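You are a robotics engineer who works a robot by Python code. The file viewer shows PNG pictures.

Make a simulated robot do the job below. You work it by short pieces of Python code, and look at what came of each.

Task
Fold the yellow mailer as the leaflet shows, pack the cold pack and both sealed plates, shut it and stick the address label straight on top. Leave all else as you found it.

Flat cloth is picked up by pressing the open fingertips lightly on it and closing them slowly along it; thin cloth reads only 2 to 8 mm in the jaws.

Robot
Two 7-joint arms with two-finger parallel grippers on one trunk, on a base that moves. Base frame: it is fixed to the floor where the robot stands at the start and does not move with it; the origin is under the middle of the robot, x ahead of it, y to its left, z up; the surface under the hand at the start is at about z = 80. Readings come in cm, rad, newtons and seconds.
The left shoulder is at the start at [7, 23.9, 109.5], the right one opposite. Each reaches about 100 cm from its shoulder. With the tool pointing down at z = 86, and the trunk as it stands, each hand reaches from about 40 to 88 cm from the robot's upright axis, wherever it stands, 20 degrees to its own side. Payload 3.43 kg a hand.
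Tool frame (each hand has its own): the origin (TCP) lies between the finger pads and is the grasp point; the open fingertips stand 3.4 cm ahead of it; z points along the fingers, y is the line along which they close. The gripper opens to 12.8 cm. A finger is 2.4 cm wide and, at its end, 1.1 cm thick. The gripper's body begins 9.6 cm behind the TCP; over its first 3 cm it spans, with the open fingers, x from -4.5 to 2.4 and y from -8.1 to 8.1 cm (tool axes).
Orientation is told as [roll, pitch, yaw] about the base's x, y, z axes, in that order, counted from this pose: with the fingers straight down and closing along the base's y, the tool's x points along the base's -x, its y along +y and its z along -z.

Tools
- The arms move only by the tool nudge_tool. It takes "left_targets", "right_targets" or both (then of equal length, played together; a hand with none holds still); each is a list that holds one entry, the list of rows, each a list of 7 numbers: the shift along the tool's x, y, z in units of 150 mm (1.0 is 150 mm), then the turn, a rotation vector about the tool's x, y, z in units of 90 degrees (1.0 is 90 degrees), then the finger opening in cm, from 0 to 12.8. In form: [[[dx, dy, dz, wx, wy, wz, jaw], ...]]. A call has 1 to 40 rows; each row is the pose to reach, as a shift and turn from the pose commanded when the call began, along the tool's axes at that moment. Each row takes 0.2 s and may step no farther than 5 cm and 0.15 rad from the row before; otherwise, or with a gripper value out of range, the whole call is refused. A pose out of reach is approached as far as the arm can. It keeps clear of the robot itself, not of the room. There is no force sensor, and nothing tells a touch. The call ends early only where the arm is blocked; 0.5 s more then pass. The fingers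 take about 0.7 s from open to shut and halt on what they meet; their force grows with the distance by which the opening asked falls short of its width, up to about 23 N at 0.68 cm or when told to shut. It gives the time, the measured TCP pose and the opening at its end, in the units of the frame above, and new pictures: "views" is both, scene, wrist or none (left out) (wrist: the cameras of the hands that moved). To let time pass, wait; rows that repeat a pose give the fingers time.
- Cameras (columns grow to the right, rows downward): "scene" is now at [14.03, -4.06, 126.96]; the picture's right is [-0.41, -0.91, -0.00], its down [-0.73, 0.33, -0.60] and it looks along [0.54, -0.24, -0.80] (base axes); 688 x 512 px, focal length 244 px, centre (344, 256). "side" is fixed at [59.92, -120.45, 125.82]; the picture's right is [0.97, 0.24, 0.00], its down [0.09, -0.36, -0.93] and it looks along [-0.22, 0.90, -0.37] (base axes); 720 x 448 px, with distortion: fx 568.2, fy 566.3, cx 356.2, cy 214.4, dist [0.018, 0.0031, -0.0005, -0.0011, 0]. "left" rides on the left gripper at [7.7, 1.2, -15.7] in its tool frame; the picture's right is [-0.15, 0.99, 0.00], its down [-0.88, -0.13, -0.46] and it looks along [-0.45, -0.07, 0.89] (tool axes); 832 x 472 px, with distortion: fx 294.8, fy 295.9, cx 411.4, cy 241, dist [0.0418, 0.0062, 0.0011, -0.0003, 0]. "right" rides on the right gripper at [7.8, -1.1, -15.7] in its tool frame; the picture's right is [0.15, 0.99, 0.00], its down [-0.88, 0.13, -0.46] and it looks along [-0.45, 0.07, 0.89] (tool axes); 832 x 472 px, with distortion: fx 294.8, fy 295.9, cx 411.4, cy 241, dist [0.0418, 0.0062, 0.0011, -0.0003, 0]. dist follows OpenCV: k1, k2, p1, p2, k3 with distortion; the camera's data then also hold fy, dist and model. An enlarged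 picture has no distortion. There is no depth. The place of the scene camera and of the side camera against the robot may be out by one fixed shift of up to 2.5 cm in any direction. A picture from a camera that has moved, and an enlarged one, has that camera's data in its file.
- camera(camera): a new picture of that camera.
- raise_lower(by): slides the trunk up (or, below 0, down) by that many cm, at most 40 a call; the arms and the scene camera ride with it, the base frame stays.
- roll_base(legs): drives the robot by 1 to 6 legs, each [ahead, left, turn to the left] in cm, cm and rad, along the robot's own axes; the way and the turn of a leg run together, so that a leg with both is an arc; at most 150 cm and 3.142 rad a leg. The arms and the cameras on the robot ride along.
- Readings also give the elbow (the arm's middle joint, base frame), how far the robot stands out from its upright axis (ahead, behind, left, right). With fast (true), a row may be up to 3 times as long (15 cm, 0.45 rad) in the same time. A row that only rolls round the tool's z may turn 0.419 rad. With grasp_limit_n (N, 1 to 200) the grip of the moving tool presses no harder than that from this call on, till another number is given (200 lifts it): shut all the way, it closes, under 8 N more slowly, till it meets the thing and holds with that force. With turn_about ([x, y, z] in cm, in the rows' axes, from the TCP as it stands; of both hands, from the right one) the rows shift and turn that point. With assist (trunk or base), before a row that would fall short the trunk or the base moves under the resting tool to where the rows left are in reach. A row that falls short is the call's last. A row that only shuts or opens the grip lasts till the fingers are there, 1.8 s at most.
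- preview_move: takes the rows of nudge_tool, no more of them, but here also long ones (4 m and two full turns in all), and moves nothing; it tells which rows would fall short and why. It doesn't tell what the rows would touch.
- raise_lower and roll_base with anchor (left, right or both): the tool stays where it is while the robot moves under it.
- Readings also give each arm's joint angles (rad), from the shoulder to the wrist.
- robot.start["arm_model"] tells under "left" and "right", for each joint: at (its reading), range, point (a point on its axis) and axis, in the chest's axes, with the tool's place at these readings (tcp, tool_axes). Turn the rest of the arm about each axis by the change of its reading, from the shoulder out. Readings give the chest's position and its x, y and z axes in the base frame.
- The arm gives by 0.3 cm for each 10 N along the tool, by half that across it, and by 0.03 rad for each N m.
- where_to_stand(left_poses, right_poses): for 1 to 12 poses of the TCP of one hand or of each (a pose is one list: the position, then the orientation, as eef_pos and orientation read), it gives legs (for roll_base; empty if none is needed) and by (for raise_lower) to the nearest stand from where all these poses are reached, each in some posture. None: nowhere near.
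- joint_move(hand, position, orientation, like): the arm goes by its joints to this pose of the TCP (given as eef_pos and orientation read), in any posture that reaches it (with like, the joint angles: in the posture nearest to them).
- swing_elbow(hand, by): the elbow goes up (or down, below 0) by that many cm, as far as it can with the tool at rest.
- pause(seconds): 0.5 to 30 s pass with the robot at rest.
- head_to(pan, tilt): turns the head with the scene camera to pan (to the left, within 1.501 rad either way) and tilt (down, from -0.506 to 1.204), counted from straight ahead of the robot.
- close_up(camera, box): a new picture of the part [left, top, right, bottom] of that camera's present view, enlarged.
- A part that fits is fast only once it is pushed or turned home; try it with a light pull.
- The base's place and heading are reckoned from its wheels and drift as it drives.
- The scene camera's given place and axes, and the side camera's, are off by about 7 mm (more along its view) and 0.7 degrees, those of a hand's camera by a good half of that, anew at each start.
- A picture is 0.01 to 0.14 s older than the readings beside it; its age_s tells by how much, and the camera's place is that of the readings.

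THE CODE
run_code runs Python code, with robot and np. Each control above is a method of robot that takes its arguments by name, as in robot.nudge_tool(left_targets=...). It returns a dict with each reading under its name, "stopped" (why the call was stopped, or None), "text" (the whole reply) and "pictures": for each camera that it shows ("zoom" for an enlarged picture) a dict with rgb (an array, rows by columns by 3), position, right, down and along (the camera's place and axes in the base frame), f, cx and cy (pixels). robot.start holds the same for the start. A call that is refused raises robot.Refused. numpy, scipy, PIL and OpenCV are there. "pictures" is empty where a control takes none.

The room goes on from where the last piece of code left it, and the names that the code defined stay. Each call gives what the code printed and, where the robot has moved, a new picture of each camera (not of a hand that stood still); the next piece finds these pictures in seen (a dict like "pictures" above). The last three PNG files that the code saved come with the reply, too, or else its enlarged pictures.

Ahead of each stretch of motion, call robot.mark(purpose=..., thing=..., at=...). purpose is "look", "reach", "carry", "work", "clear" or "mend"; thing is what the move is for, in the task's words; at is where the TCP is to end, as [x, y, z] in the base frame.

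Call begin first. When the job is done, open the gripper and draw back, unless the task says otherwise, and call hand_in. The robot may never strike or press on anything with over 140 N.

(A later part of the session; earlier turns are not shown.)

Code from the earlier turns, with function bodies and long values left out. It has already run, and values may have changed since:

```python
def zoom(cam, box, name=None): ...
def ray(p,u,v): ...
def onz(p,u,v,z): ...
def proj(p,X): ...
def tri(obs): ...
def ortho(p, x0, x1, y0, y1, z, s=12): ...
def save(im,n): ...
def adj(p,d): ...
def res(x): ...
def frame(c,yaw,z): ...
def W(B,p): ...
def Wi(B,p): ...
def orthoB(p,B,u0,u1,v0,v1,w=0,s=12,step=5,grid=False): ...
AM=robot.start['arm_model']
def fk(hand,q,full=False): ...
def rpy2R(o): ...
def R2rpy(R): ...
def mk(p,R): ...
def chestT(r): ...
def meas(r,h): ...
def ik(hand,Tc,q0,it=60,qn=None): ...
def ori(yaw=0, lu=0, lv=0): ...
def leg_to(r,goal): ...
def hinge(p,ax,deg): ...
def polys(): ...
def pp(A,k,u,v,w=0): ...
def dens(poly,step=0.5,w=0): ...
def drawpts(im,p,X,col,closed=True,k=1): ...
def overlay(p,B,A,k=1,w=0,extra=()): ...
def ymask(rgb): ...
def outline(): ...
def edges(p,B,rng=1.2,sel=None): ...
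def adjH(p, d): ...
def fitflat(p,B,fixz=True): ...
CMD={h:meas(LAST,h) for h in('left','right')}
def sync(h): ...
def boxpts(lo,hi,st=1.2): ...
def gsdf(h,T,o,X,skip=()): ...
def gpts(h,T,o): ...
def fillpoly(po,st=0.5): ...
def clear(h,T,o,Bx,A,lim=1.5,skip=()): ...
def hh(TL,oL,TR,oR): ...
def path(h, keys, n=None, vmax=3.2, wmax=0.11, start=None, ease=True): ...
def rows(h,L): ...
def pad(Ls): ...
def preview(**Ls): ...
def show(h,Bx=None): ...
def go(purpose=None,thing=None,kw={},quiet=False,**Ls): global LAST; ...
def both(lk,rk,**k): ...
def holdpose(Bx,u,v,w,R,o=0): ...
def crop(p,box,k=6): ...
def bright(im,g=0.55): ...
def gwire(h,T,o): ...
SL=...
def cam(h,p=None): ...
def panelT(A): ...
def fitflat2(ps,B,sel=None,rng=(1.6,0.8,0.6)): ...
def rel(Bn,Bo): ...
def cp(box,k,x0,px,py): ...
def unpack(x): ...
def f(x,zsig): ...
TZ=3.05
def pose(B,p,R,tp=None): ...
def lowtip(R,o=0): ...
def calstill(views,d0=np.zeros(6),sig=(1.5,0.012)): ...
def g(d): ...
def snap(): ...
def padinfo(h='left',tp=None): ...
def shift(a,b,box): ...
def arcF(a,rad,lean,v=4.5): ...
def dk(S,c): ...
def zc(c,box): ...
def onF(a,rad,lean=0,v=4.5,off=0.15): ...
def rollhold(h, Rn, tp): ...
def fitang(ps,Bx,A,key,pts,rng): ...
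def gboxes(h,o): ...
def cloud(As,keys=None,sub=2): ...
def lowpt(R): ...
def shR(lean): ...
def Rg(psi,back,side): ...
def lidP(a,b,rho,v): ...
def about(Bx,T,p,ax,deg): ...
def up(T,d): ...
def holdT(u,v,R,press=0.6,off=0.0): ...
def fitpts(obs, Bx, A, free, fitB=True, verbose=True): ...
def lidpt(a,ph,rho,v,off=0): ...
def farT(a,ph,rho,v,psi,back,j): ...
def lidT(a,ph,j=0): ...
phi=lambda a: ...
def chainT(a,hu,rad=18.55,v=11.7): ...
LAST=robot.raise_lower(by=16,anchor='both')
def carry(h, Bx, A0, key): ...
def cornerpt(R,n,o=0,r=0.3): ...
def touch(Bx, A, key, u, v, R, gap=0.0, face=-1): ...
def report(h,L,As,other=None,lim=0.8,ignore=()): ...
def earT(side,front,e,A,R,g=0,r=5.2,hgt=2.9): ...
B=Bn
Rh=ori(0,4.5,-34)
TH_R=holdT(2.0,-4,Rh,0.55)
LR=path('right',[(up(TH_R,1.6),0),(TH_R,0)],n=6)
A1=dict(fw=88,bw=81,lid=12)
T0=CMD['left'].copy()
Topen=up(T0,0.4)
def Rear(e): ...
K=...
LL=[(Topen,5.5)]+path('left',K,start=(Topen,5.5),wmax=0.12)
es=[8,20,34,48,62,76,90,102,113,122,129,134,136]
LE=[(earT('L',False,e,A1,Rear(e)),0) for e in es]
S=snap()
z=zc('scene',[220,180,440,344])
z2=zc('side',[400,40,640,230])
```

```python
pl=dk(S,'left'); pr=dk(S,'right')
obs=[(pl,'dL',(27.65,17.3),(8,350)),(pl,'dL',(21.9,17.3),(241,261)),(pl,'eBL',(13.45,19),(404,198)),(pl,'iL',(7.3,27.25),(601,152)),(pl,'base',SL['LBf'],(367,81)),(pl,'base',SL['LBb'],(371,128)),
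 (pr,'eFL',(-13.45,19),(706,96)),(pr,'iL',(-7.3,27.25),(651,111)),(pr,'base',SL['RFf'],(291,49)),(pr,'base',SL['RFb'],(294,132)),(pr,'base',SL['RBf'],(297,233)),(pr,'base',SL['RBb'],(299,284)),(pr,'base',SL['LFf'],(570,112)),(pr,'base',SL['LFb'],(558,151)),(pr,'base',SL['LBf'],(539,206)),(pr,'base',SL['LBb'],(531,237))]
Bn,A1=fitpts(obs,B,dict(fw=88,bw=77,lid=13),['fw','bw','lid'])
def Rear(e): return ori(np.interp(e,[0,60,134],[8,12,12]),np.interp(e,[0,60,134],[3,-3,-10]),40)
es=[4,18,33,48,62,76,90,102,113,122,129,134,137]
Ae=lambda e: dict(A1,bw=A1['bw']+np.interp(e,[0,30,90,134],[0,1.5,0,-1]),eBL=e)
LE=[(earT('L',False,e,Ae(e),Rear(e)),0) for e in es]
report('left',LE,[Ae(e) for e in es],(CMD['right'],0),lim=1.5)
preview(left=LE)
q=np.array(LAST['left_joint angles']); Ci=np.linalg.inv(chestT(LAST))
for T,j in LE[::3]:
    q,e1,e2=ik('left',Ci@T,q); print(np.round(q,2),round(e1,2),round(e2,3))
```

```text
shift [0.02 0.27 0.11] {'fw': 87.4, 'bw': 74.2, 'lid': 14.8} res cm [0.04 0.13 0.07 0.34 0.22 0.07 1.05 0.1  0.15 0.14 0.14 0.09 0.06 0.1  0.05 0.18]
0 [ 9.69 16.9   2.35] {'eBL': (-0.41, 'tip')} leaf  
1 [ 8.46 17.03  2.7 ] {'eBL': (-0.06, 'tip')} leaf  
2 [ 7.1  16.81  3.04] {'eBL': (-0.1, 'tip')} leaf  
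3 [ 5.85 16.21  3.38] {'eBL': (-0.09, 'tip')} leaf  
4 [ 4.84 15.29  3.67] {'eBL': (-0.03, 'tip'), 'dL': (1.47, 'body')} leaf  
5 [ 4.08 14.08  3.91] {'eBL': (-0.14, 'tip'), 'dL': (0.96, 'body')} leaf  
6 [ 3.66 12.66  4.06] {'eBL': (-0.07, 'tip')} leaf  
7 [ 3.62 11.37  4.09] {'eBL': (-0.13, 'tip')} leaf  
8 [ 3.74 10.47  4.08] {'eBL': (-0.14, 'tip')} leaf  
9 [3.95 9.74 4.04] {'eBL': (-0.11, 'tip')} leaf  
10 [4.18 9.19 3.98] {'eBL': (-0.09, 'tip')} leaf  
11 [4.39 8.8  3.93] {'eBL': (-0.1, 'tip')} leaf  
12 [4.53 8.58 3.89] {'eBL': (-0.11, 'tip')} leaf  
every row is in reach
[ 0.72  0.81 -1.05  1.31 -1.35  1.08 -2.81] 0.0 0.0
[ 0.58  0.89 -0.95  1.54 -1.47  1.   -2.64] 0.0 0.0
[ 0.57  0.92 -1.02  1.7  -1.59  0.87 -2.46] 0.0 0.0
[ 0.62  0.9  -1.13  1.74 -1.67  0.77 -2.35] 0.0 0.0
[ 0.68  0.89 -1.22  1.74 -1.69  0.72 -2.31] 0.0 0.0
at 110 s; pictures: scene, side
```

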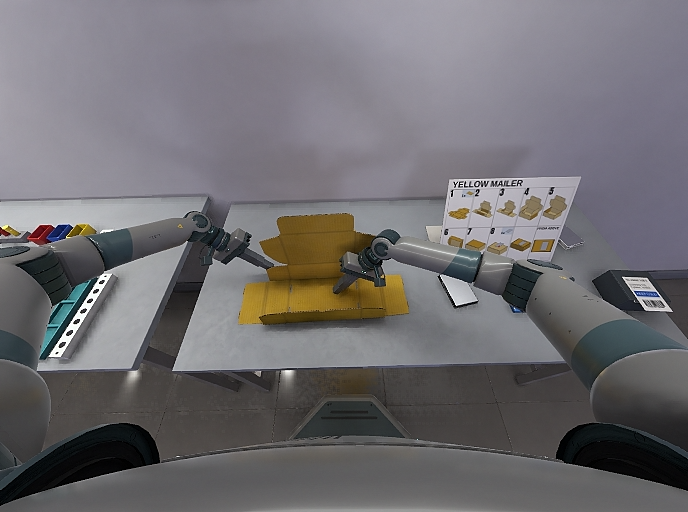

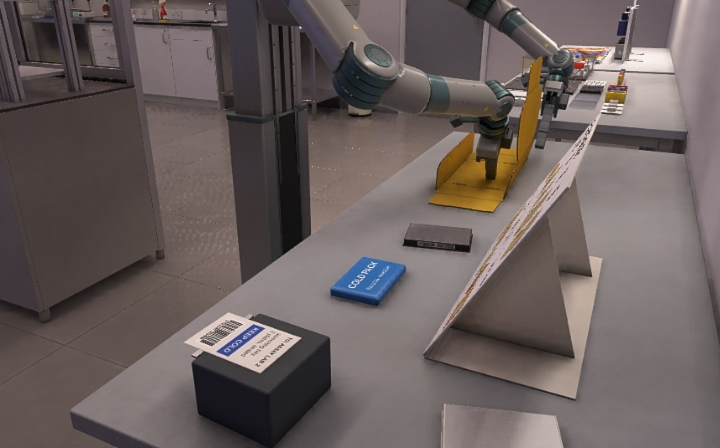

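```python
B=B@frame([0,0.15],0,0); A1=dict(fw=87.5,bw=75.5,lid=14)
es=[4,18,33,48,62,76,90,102,113,122,129,133,135,135,135]
LE=[(earT('L',False,e,Ae(e),Rear(e)),0) for e in es]
def Rfr(e): return ori(12,np.interp(e,[0,60,134],[-6,-4,0]),np.interp(e,[0,134],[28,22]))
Af=lambda e: dict(A1,fw=A1['fw']+np.interp(e,[0,30,90,134],[0,2.5,0,-3]),eFL=e,eBL=88)
K=[(earT('L',False,112,Ae(112),Rear(112),0.2),0),(pose(B,[2.2,14.2,4.2],ori(12,-9,38)),0),(pose(B,[-3.5,19.6,4.6],ori(12,-8,34)),0),(pose(B,[-8.2,21.8,4.2],ori(12,-7,31)),0),(pose(B,[-11.0,19.6,3.3],ori(12,-6,29)),0),(earT('L',True,0,Af(0),Rfr(0),0.9),0)]
LB=path('left',K,start=LE[-1],vmax=3.0)
report('left',LB,[Af(0)]*len(LB),(CMD['right'],0),lim=1.2)
r=go('work','yellow mailer (back-left ear)',left=LE)
Sb=snap(); zb=zc('scene',[220,180,440,344])
save(np.vstack([overlay(dk(Sb,'left'),B,Ae(135)),overlay(dk(Sb,'right'),B,Ae(135))]),'a.png'); save(overlay(zb,B,Ae(135)),'b.png')
```

```text
0 [ 3.74 10.25  3.98] {'eBL': (-0.68, 'tip')} leaf  
1 [ 3.02 12.19  4.1 ] {'eBL': (-0.52, 'tip')} leaf  
2 [ 2.12 14.34  4.21] {} leaf  
3 [ 0.58 16.37  4.37] {} leaf  
4 [-1.56 18.23  4.54] {} leaf  
5 [-3.85 19.84  4.6 ] {} leaf  
6 [-6.36 21.42  4.43] {'eFL': (1.14, 'tip')} leaf  
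7 [-8.71 21.65  4.11] {} leaf  
8 [-10.85  20.12   3.49] {} leaf  
9 [-10.81  18.57   3.  ] {} leaf  
10 [-10.39  16.82   2.64] {'eFL': (0.83, 'fin')} leaf  
t 113.5 rows 15 chest z 137.31
left tip(box) [4.19 9.17 3.69] meas-cmd [-0.14  0.43 -0.16] rot [-0.09  0.07  0.25] jaw 0.0 q [ 1.09  0.93 -1.82  1.75 -1.48  0.39 -2.32]
at 114 s; pictures: scene, left, side, a.png, b.png
```

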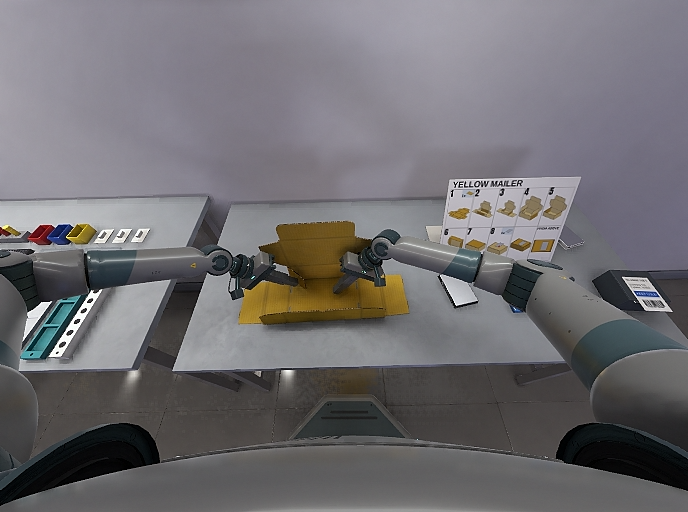

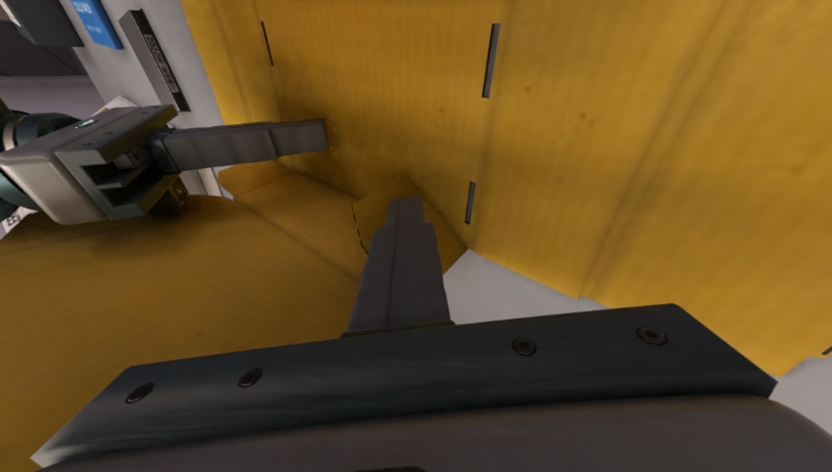

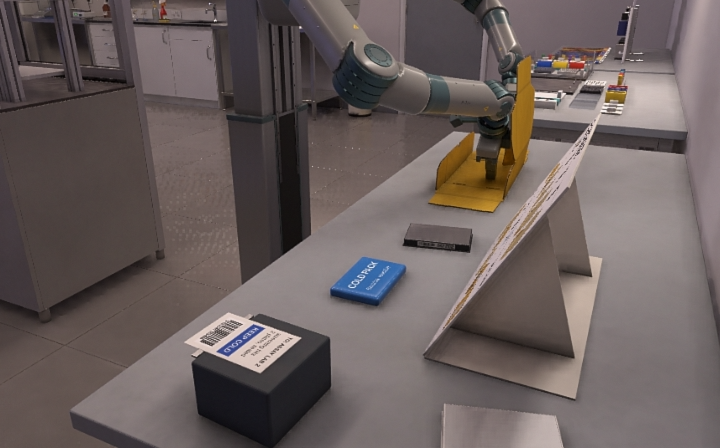

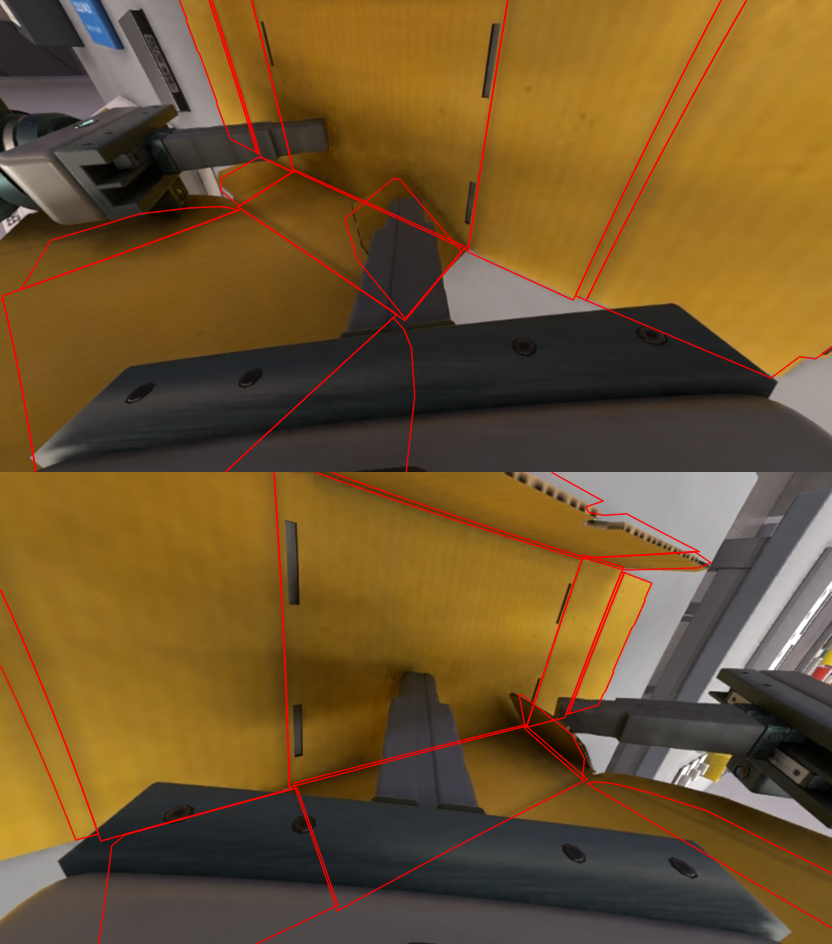

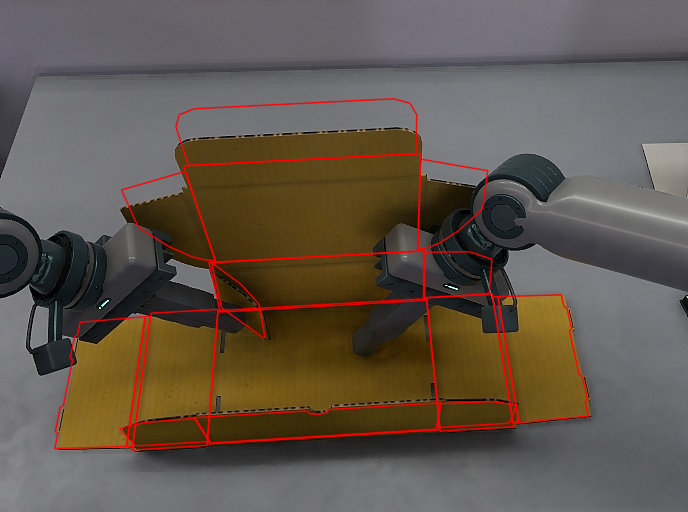

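```python
r=go('reach','yellow mailer (front-left ear)',left=LB)
Sb=snap(); zb=zc('scene',[220,180,440,344]); A2=dict(A1,bw=80,lid=15,eBL=88)
save(np.vstack([overlay(dk(Sb,'left'),B,A2),overlay(dk(Sb,'right'),B,A2)]),'a.png'); save(overlay(zb,B,A2),'b.png')
```

```text
t 116.3 rows 11 chest z 136.91
left tip(box) [-10.44  16.87   2.51] meas-cmd [-0.05  0.06 -0.13] rot [-0.06 -0.12  0.09] jaw 0.0 q [ 0.99  1.17 -1.87  2.12 -2.16  0.55 -1.77]
at 116 s; pictures: scene, left, side, a.png, b.png
```

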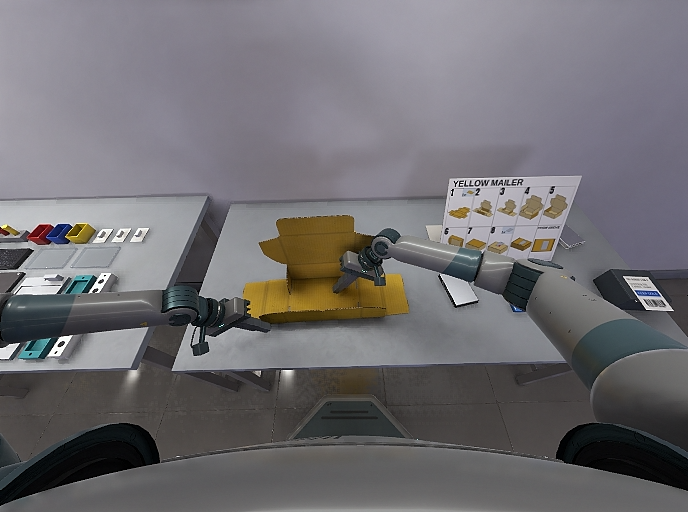

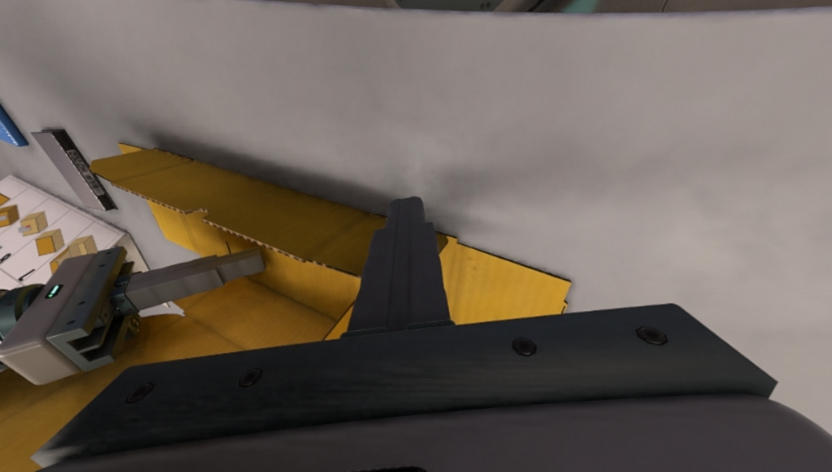

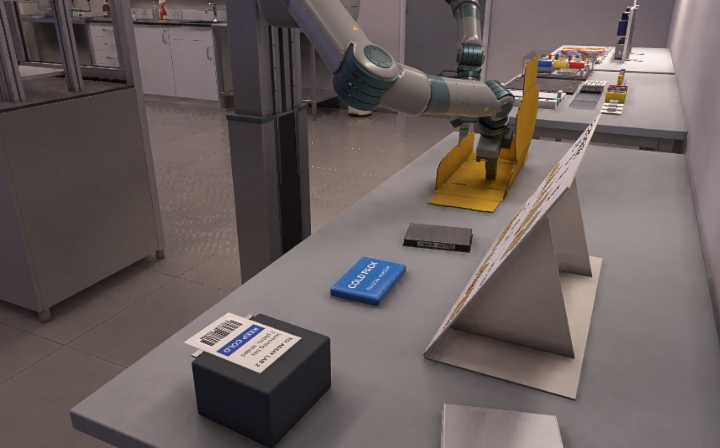

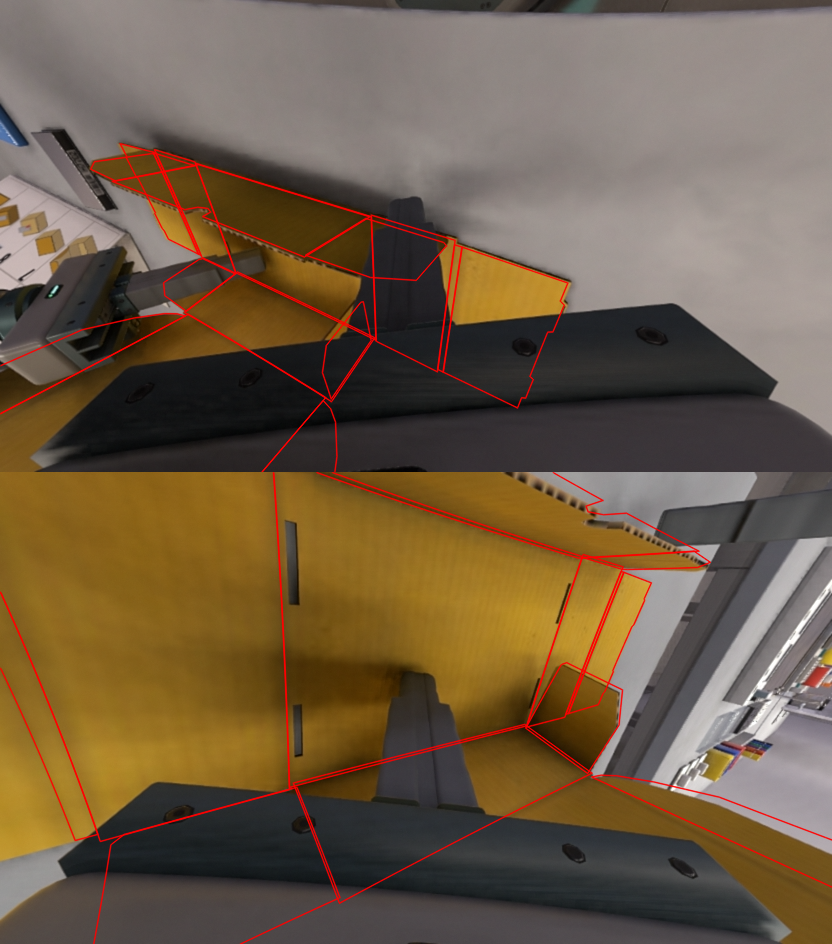

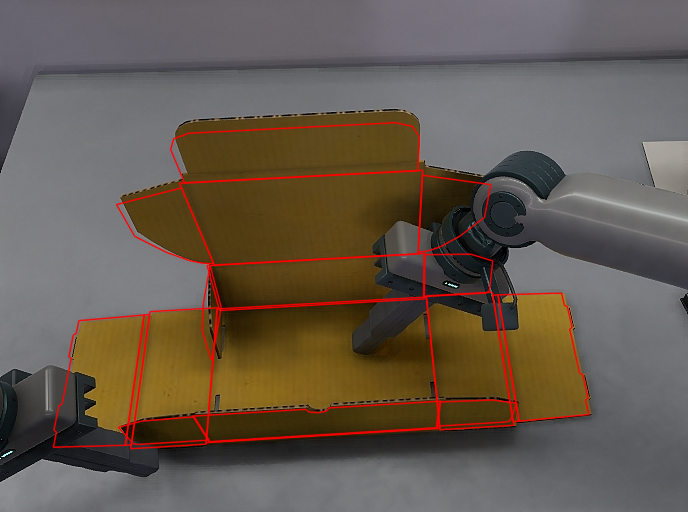

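```python
z1=zc('right',[480,160,660,320]); z2=zc('scene',[270,245,330,305])
save(overlay(z1,B,dict(A2,bw=78,eBL=92)),'a.png'); save(overlay(z2,B,dict(A2,bw=78,eBL=92)),'b.png')
es=[4,18,33,48,62,76,90,102,113,121,127,131,132,132,132]
LE=[(earT('L',True,e,Af(e),Rfr(e)),0) for e in es]
report('left',LE,[dict(Af(e),bw=78,lid=14,eBL=92) for e in es],(CMD['right'],0),lim=1.2)
```

```text
0 [-9.13 16.91  2.7 ] {'eFL': (-0.02, 'tip')} leaf  
1 [-7.79 17.04  2.75] {'eFL': (-0.07, 'tip')} leaf  
2 [-6.33 16.81  2.75] {'eFL': (-0.07, 'tip')} leaf  
3 [-5.02 16.17  2.79] {'eFL': (-0.03, 'tip')} leaf  
4 [-3.97 15.21  2.84] {'eFL': (-0.1, 'tip')} leaf  
5 [-3.2  13.96  2.91] {'eFL': (-0.09, 'tip')} leaf  
6 [-2.81 12.86  2.97] {'eFL': (0.01, 'tip')} leaf  
7 [-2.68 11.88  3.06] {'eFL': (-0.06, 'tip')} leaf  
8 [-2.74 10.92  3.12] {'eFL': (-0.02, 'tip')} leaf  
9 [-2.91 10.21  3.16] {'eFL': (-0.09, 'tip')} leaf  
10 [-3.1   9.68  3.18] {'eFL': (0.02, 'tip')} leaf  
11 [-3.27  9.33  3.19] {'eFL': (0.02, 'tip')} leaf  
12 [-3.31  9.24  3.19] {'eFL': (0.0, 'tip')} leaf  
13 [-3.31  9.24  3.19] {'eFL': (0.0, 'tip')} leaf  
14 [-3.31  9.24  3.19] {'eFL': (0.0, 'tip')} leaf
at 116 s; pictures: a.png, b.png
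```

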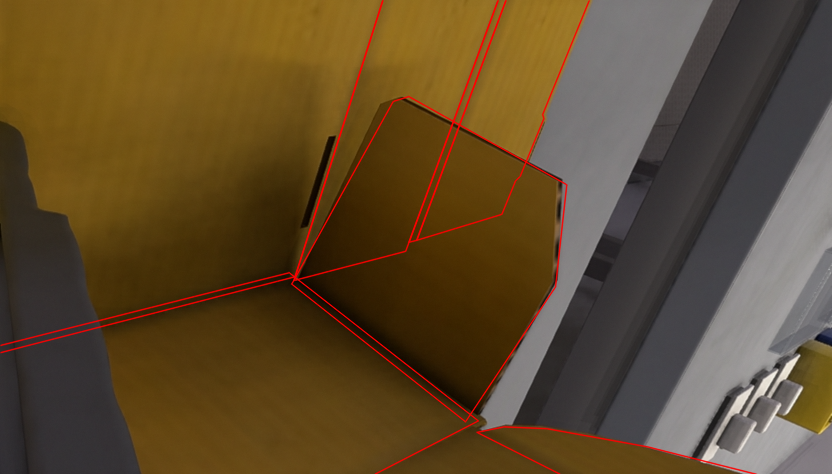

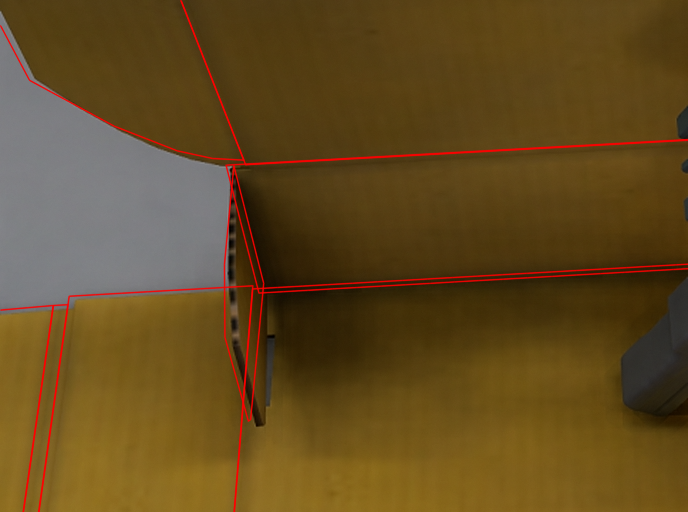

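```python
def sideP(s,v,w,lean,o,u=0.3,inner=False,lu=0,yaw=0):
    return (pose(B,[u,s*v,w],ori(yaw,lu,s*lean),(0,(-s if inner else s)*(o/2+0.06),TZ)),o)
es=[4,18,33,48,62,76,90,102,112,119,124,127,128,128,128]
LE=[(earT('L',True,e,Af(e),Rfr(e)),0) for e in es]
K=[(earT('L',True,108,Af(108),Rfr(108),0.2),0),(pose(B,[-2.2,14.5,3.4],ori(10,-2,20)),0),(pose(B,[-0.8,20.5,3.2],ori(5,-1,12)),3.0),sideP(1,28.7,1.5,4.5,7)]
LB=path('left',K,start=LE[-1],vmax=3.0)
A2=dict(fw=87.5,bw=78,lid=14,eBL=94,eFL=88)
report('left',LB,[A2]*len(LB),(CMD['right'],0),lim=1.0)
preview(left=LE+LB)
r=go('work','yellow mailer (front-left ear)',left=LE)
Sb=snap(); zb=zc('scene',[220,180,440,344]); Aq=dict(Af(128),bw=78,lid=14,eBL=94)
save(np.vstack([overlay(dk(Sb,'left'),B,Aq),overlay(dk(Sb,'right'),B,Aq)]),'a.png'); save(overlay(zb,B,Aq),'b.png')
```

```text
0 [-2.69 11.27  3.1 ] {'eFL': (-0.7, 'tip')} leaf  
1 [-2.34 13.55  3.33] {'eFL': (0.38, 'tip')} leaf  
2 [-1.86 16.15  3.38] {} leaf  
3 [-1.21 18.85  3.29] {} leaf  
4 [-0.59 21.38  3.09] {} leaf  
5 [-0.08 23.54  2.45] {} leaf  
6 [ 0.3  25.15  1.78] {} leaf  
every row is in reach
t 119.3 rows 15 chest z 137.21
left tip(box) [-3.25  9.86  3.05] meas-cmd [-0.11  0.27 -0.13] rot [ 0.25 -0.11  0.39] jaw 0.0 q [ 1.13  0.89 -1.84  1.97 -1.97  0.77 -1.72]
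at 119 s; pictures: scene, left, side, a.png, b.png
```

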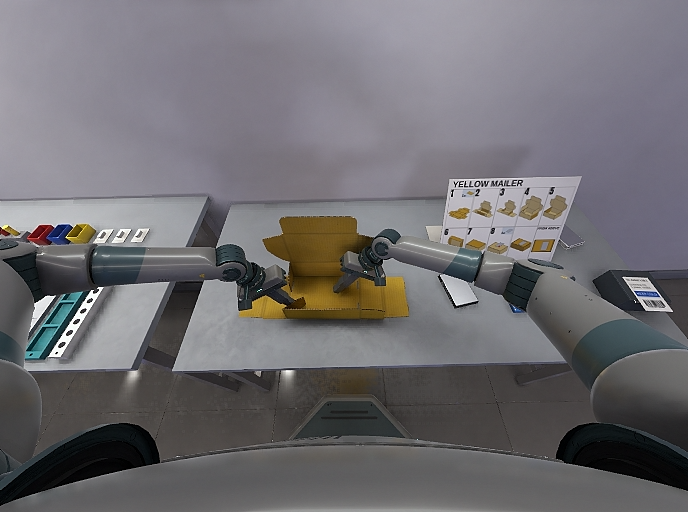

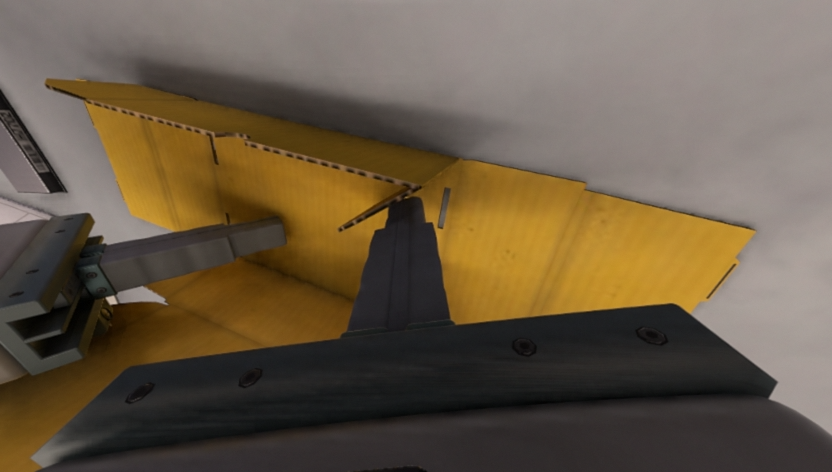

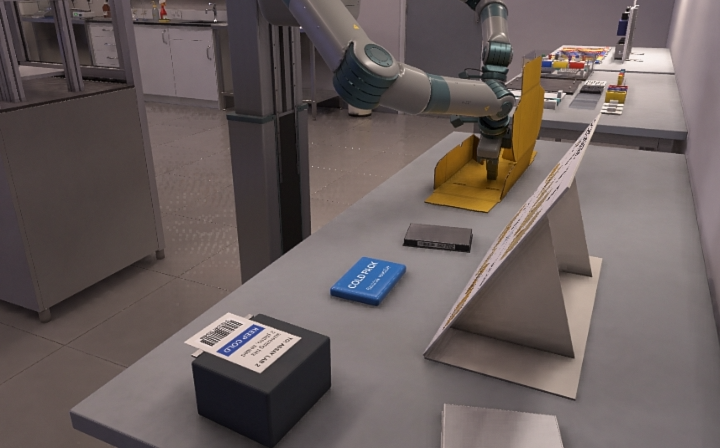

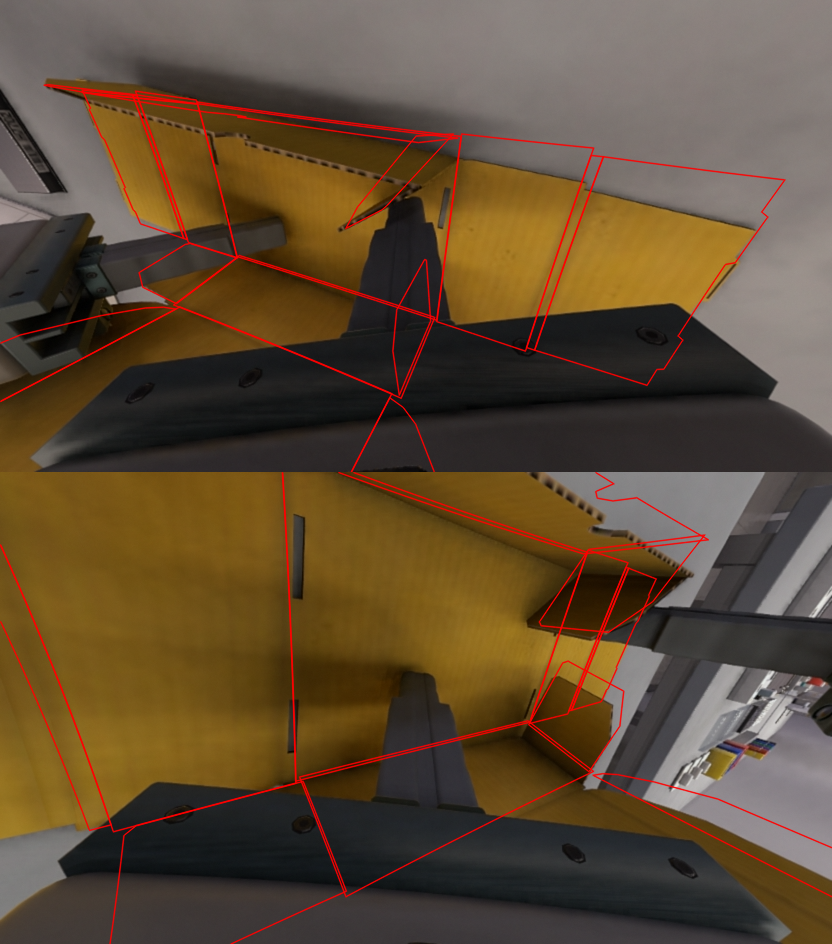

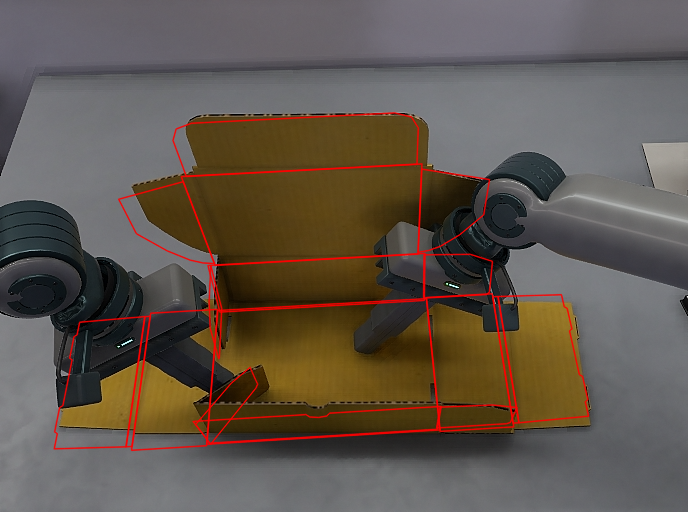

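```python
pl=dk(Sb,'left'); pr=dk(Sb,'right'); show('right')
obs=[(pl,'iL',(-7.3,27.25),(755,230)),(pl,'sL',(-7.95,19.4),(586,181)),(pl,'base',SL['LFf'],(447,187)),(pl,'base',SL['LFb'],(442,228)),(pl,'iR',(7.3,-27.25),(132,215)),(pl,'eFR',(-13.45,-19),(47,82)),(pl,'fw',(-15.2,11.6),(419,186)),(pl,'eFL',(-13.45,19),(340,230)),
 (pr,'base',SL['RFf'],(300,43)),(pr,'base',SL['RFb'],(297,126)),(pr,'base',SL['RBf'],(294,228)),(pr,'base',SL['RBb'],(292,280)),(pr,'base',SL['LBf'],(534,217)),(pr,'fw',(-15.2,11.6),(692,103)),(pr,'eFL',(-8.3,18.85),(528,152)),(pr,'eBL',(13.45,19),(613,233)),(pr,'eBL',(8.3,18.85),(555,204)),
 (zb,'iL',(-7.3,27.25),(57,426)),(zb,'iR',(-7.3,-27.25),(591,425)),(zb,'iR',(7.3,-27.25),(567,303)),(zb,'fw',(-15.2,11.6),(193,404)),(zb,'eFL',(-13.45,19),(263,366)),(zb,'dL',(27.65,17.3),(132,186))]
Bn,Aq2=fitpts(obs,B,Aq,['fw','bw','lid','eFL','eBL'])
save(np.vstack([overlay(pl,Bn,Aq2),overlay(pr,Bn,Aq2)]),'a.png'); save(overlay(zb,Bn,Aq2),'b.png')
```

```text
right tip(box) [ 2.5  -4.24  0.32] meas-cmd [ 0.5  -0.09  0.6 ] rot [-0.01 -0.64 -0.03] jaw 0.0 q [ 0.85  0.41 -1.4   1.51  1.35 -0.94  0.85]
shift [ 0.71 -0.3  -3.65] {'fw': 88.1, 'bw': 79.3, 'lid': 13.4, 'eFL': 138.8, 'eBL': 93.7} res cm [0.22 0.15 0.02 0.19 0.16 0.21 0.08 0.43 0.03 0.1  0.08 0.06 0.12 0.12 0.22 0.07 0.09 0.09 0.33 0.27 0.19 0.26 0.23]
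at 119 s; pictures: a.png, b.png
```

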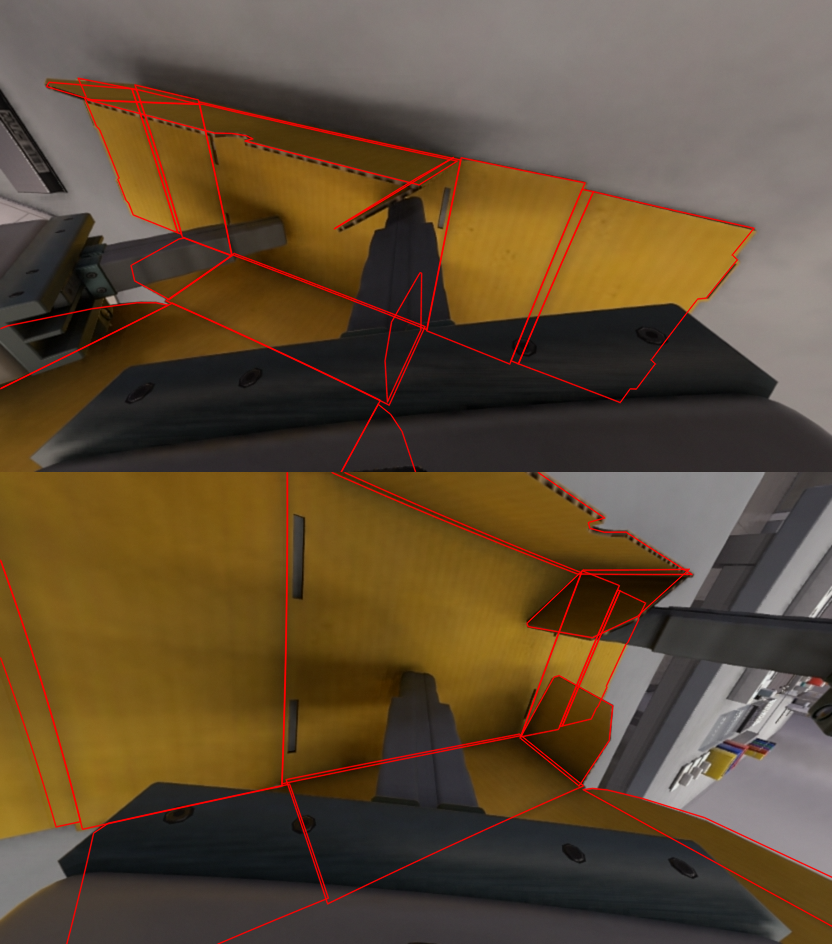

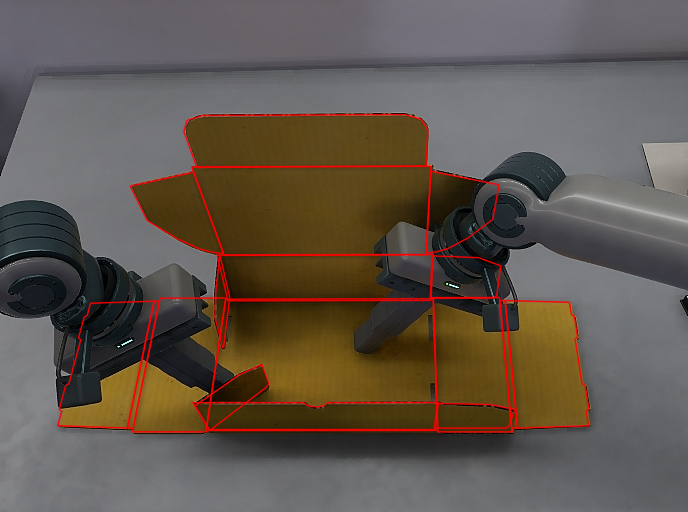

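```python
B=Bn; A2=dict(fw=88,bw=79.3,lid=13.4,eBL=94,eFL=98); show('right')
K=[(earT('L',True,116,A2,Rfr(116),0.2),0),(pose(B,[-2.6,14.0,3.4],ori(10,-2,20)),0),(pose(B,[-0.9,20.5,3.2],ori(5,-1,12)),3.0),sideP(1,28.7,1.4,4.5,7,u=0.6)]
LB=path('left',K,vmax=2.8)
report('left',LB,[A2]*len(LB),(CMD['right'],0),lim=1.0)
r=go('reach','yellow mailer (left side wall)',left=LB)
Sb=snap(); zb=zc('scene',[220,180,440,344]); pl=dk(Sb,'left'); pr=dk(Sb,'right')
save(np.vstack([overlay(pl,B,A2),overlay(pr,B,A2)]),'a.png'); save(overlay(zb,B,A2),'b.png')
```

```text
right tip(box) [ 2.04 -3.82  0.32] meas-cmd [ 0.51 -0.06  0.6 ] rot [ 0.03 -0.64 -0.03] jaw 0.0 q [ 0.85  0.41 -1.4   1.51  1.35 -0.94  0.85]
0 [-2.9  10.45  2.96] {'eFL': (-0.71, 'tip')} leaf  
1 [-2.5  12.05  3.13] {'eFL': (-0.14, 'tip')} leaf  
2 [-2.54 14.6   3.4 ] {} leaf  
3 [-1.97 17.11  3.35] {} leaf  
4 [-1.18 19.59  3.25] {} leaf  
5 [-0.5  21.84  2.98] {} leaf  
6 [ 0.11 23.73  2.32] {} leaf  
7 [ 0.6  25.15  1.68] {} leaf  
t 121.4 rows 8 chest z 137.2
left tip(box) [ 0.54 25.3   1.42] meas-cmd [-0.06  0.15 -0.26] rot [-0.08 -0.06  0.23] jaw 6.94 q [ 1.27  0.94 -1.95  1.77 -1.86  0.94 -2.21]
at 121 s; pictures: scene, left, side, a.png, b.png
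```

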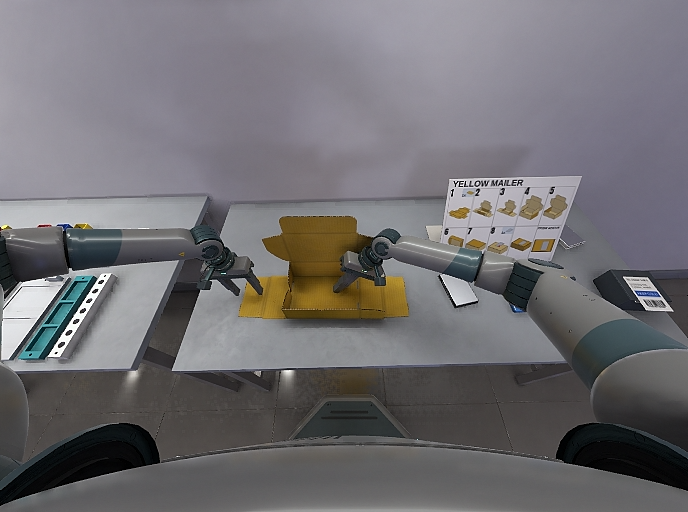

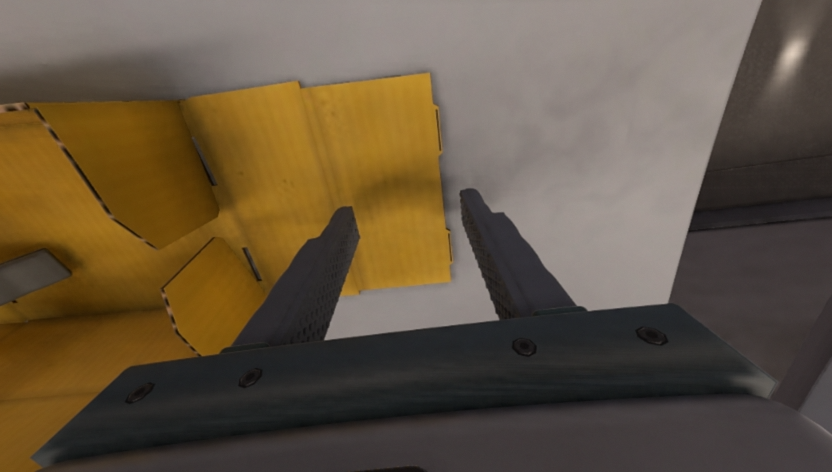

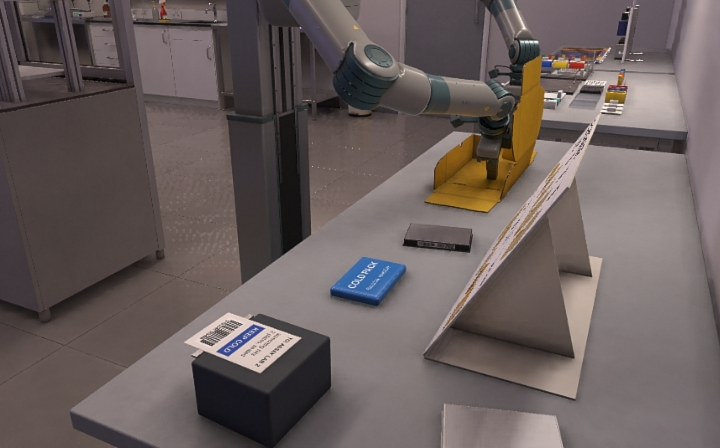

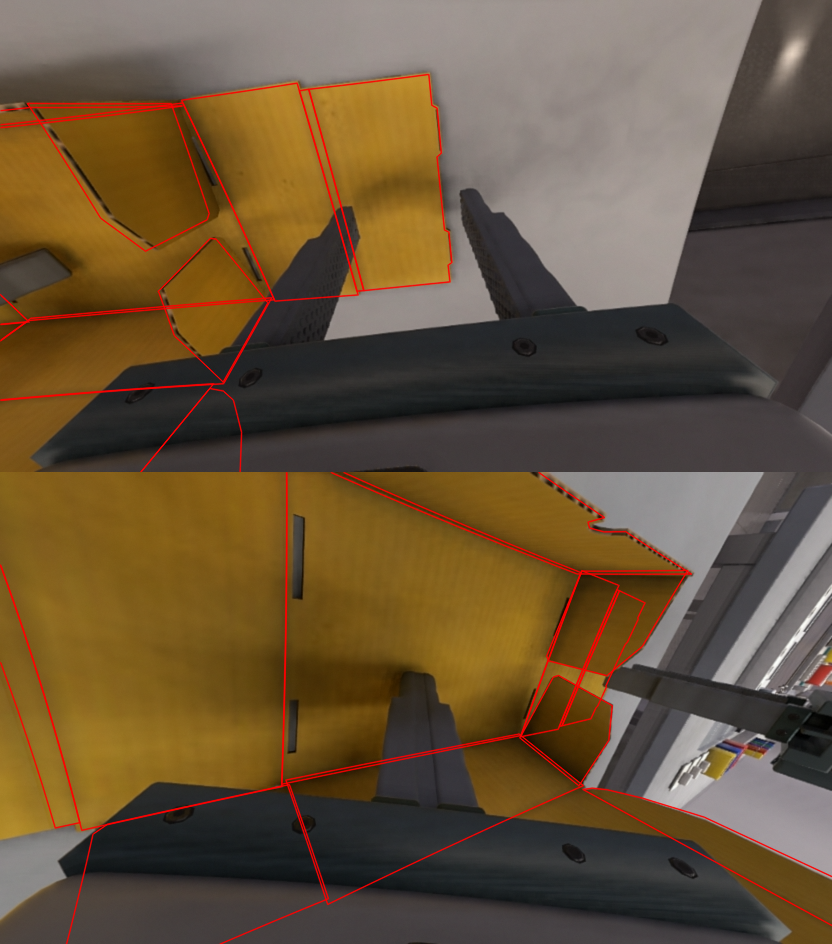

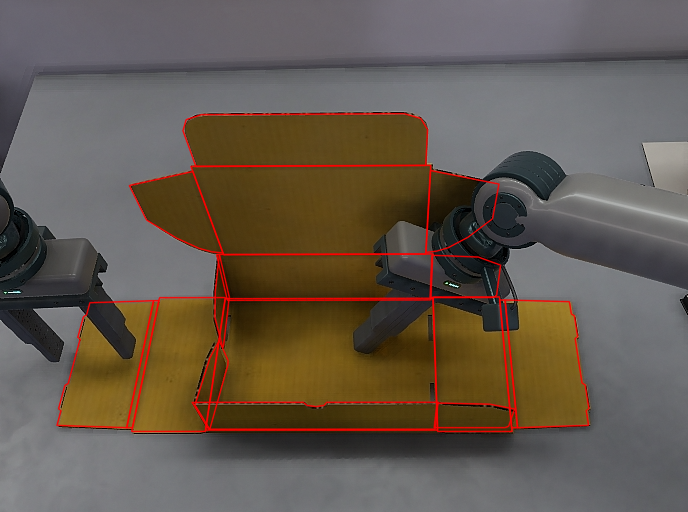

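```python
sync('left'); A2['eFL']=96
def arcS(s,a,rad=6.72,lean=4.5,o=7,u=1.0): return sideP(s,20.2+rad*np.cos(np.radians(a)),-0.25+rad*np.sin(np.radians(a)),lean,o,u)
L=[sideP(1,v,w,4.5,7,1.0) for v,w in((28.4,0.5),(28.15,-0.15),(27.95,-0.38),(27.55,-0.38),(27.2,-0.38),(26.92,-0.38),(26.92,-0.36))]
L+=[arcS(1,a) for a in(1.5,4.5,8.5,13,18,23,28)]
r=go('work','yellow mailer (left side wall)',left=L); padinfo('left',(0,3.53,TZ)); show('right')
Sb=snap(); zb=zc('scene',[220,220,360,324]); pl=dk(Sb,'left')
save(zb['rgb'],'b.png')
```

```text
t 124.8 rows 14 chest z 137.16
left tip(box) [ 1.   23.18  3.17] meas-cmd [-0.    0.59 -0.01] rot [ 1.23 -0.06  0.06] jaw 7.2 q [ 1.31  0.9  -1.95  1.8  -1.87  1.   -2.14]
left pad [ 1.   26.7   2.97] cmd [ 1.   26.1   2.91]
right tip(box) [ 1.98 -3.83  0.32] meas-cmd [ 0.45 -0.06  0.6 ] rot [-0.03 -0.59  0.08] jaw 0.0 q [ 0.85  0.42 -1.4   1.51  1.35 -0.95  0.85]
at 125 s; pictures: scene, left, side, b.png
```

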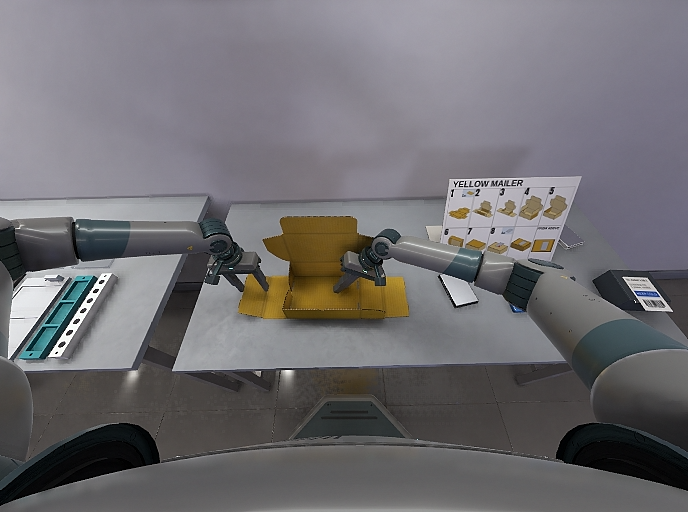

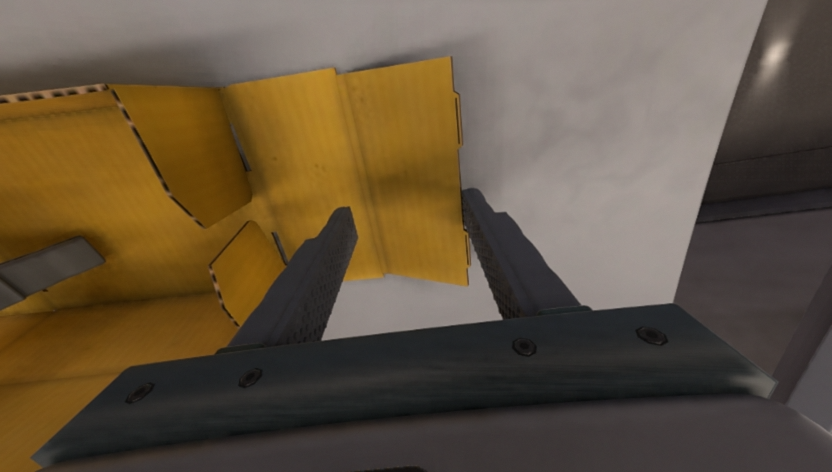

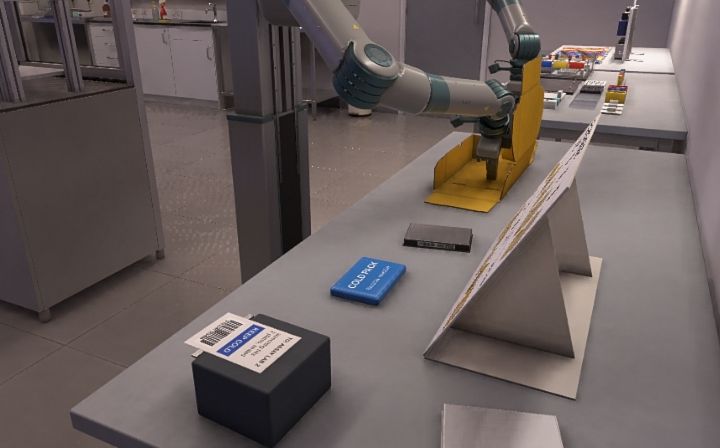

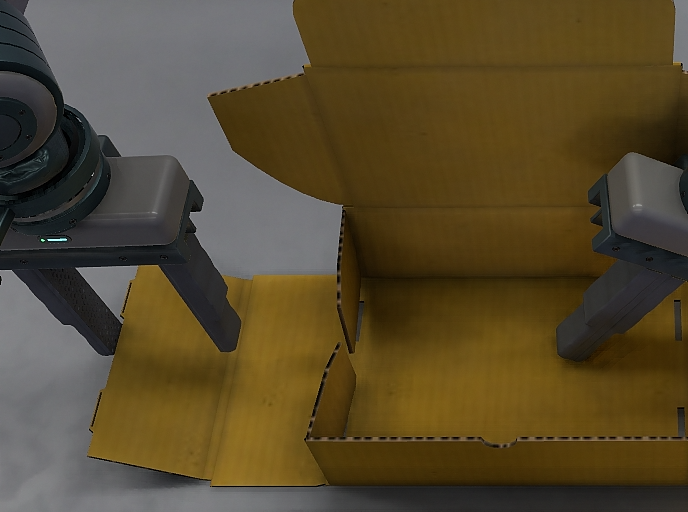

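```python
L=[arcS(1,a) for a in(33,39,45,50)]+[sideP(1,v,w,4.5,7,1.0) for v,w in((23.85,5.3),(23.0,5.6),(22.0,5.95),(21.0,6.5))]
r=go('work','yellow mailer (left side wall)',left=L); padinfo('left',(0,3.53,TZ)); show('right')
Sb=snap(); zb=zc('scene',[220,220,360,324]); pl=dk(Sb,'left')
save(zb['rgb'],'b.png')
```

```text
t 126.9 rows 8 chest z 137.12
left tip(box) [ 0.97 17.39  6.84] meas-cmd [-0.03 -0.07  0.06] rot [ 0.03 -0.17 -0.17] jaw 6.99 q [ 1.34  0.84 -1.91  1.89 -1.87  1.07 -2.02]
left pad [ 0.99 20.9   6.56] cmd [ 1.   20.97  6.5 ]
right tip(box) [ 1.99 -3.83  0.33] meas-cmd [ 0.45 -0.07  0.6 ] rot [ 0.14 -0.57  0.07] jaw 0.0 q [ 0.85  0.41 -1.4   1.51  1.35 -0.94  0.85]
at 127 s; pictures: scene, left, side, b.png
```

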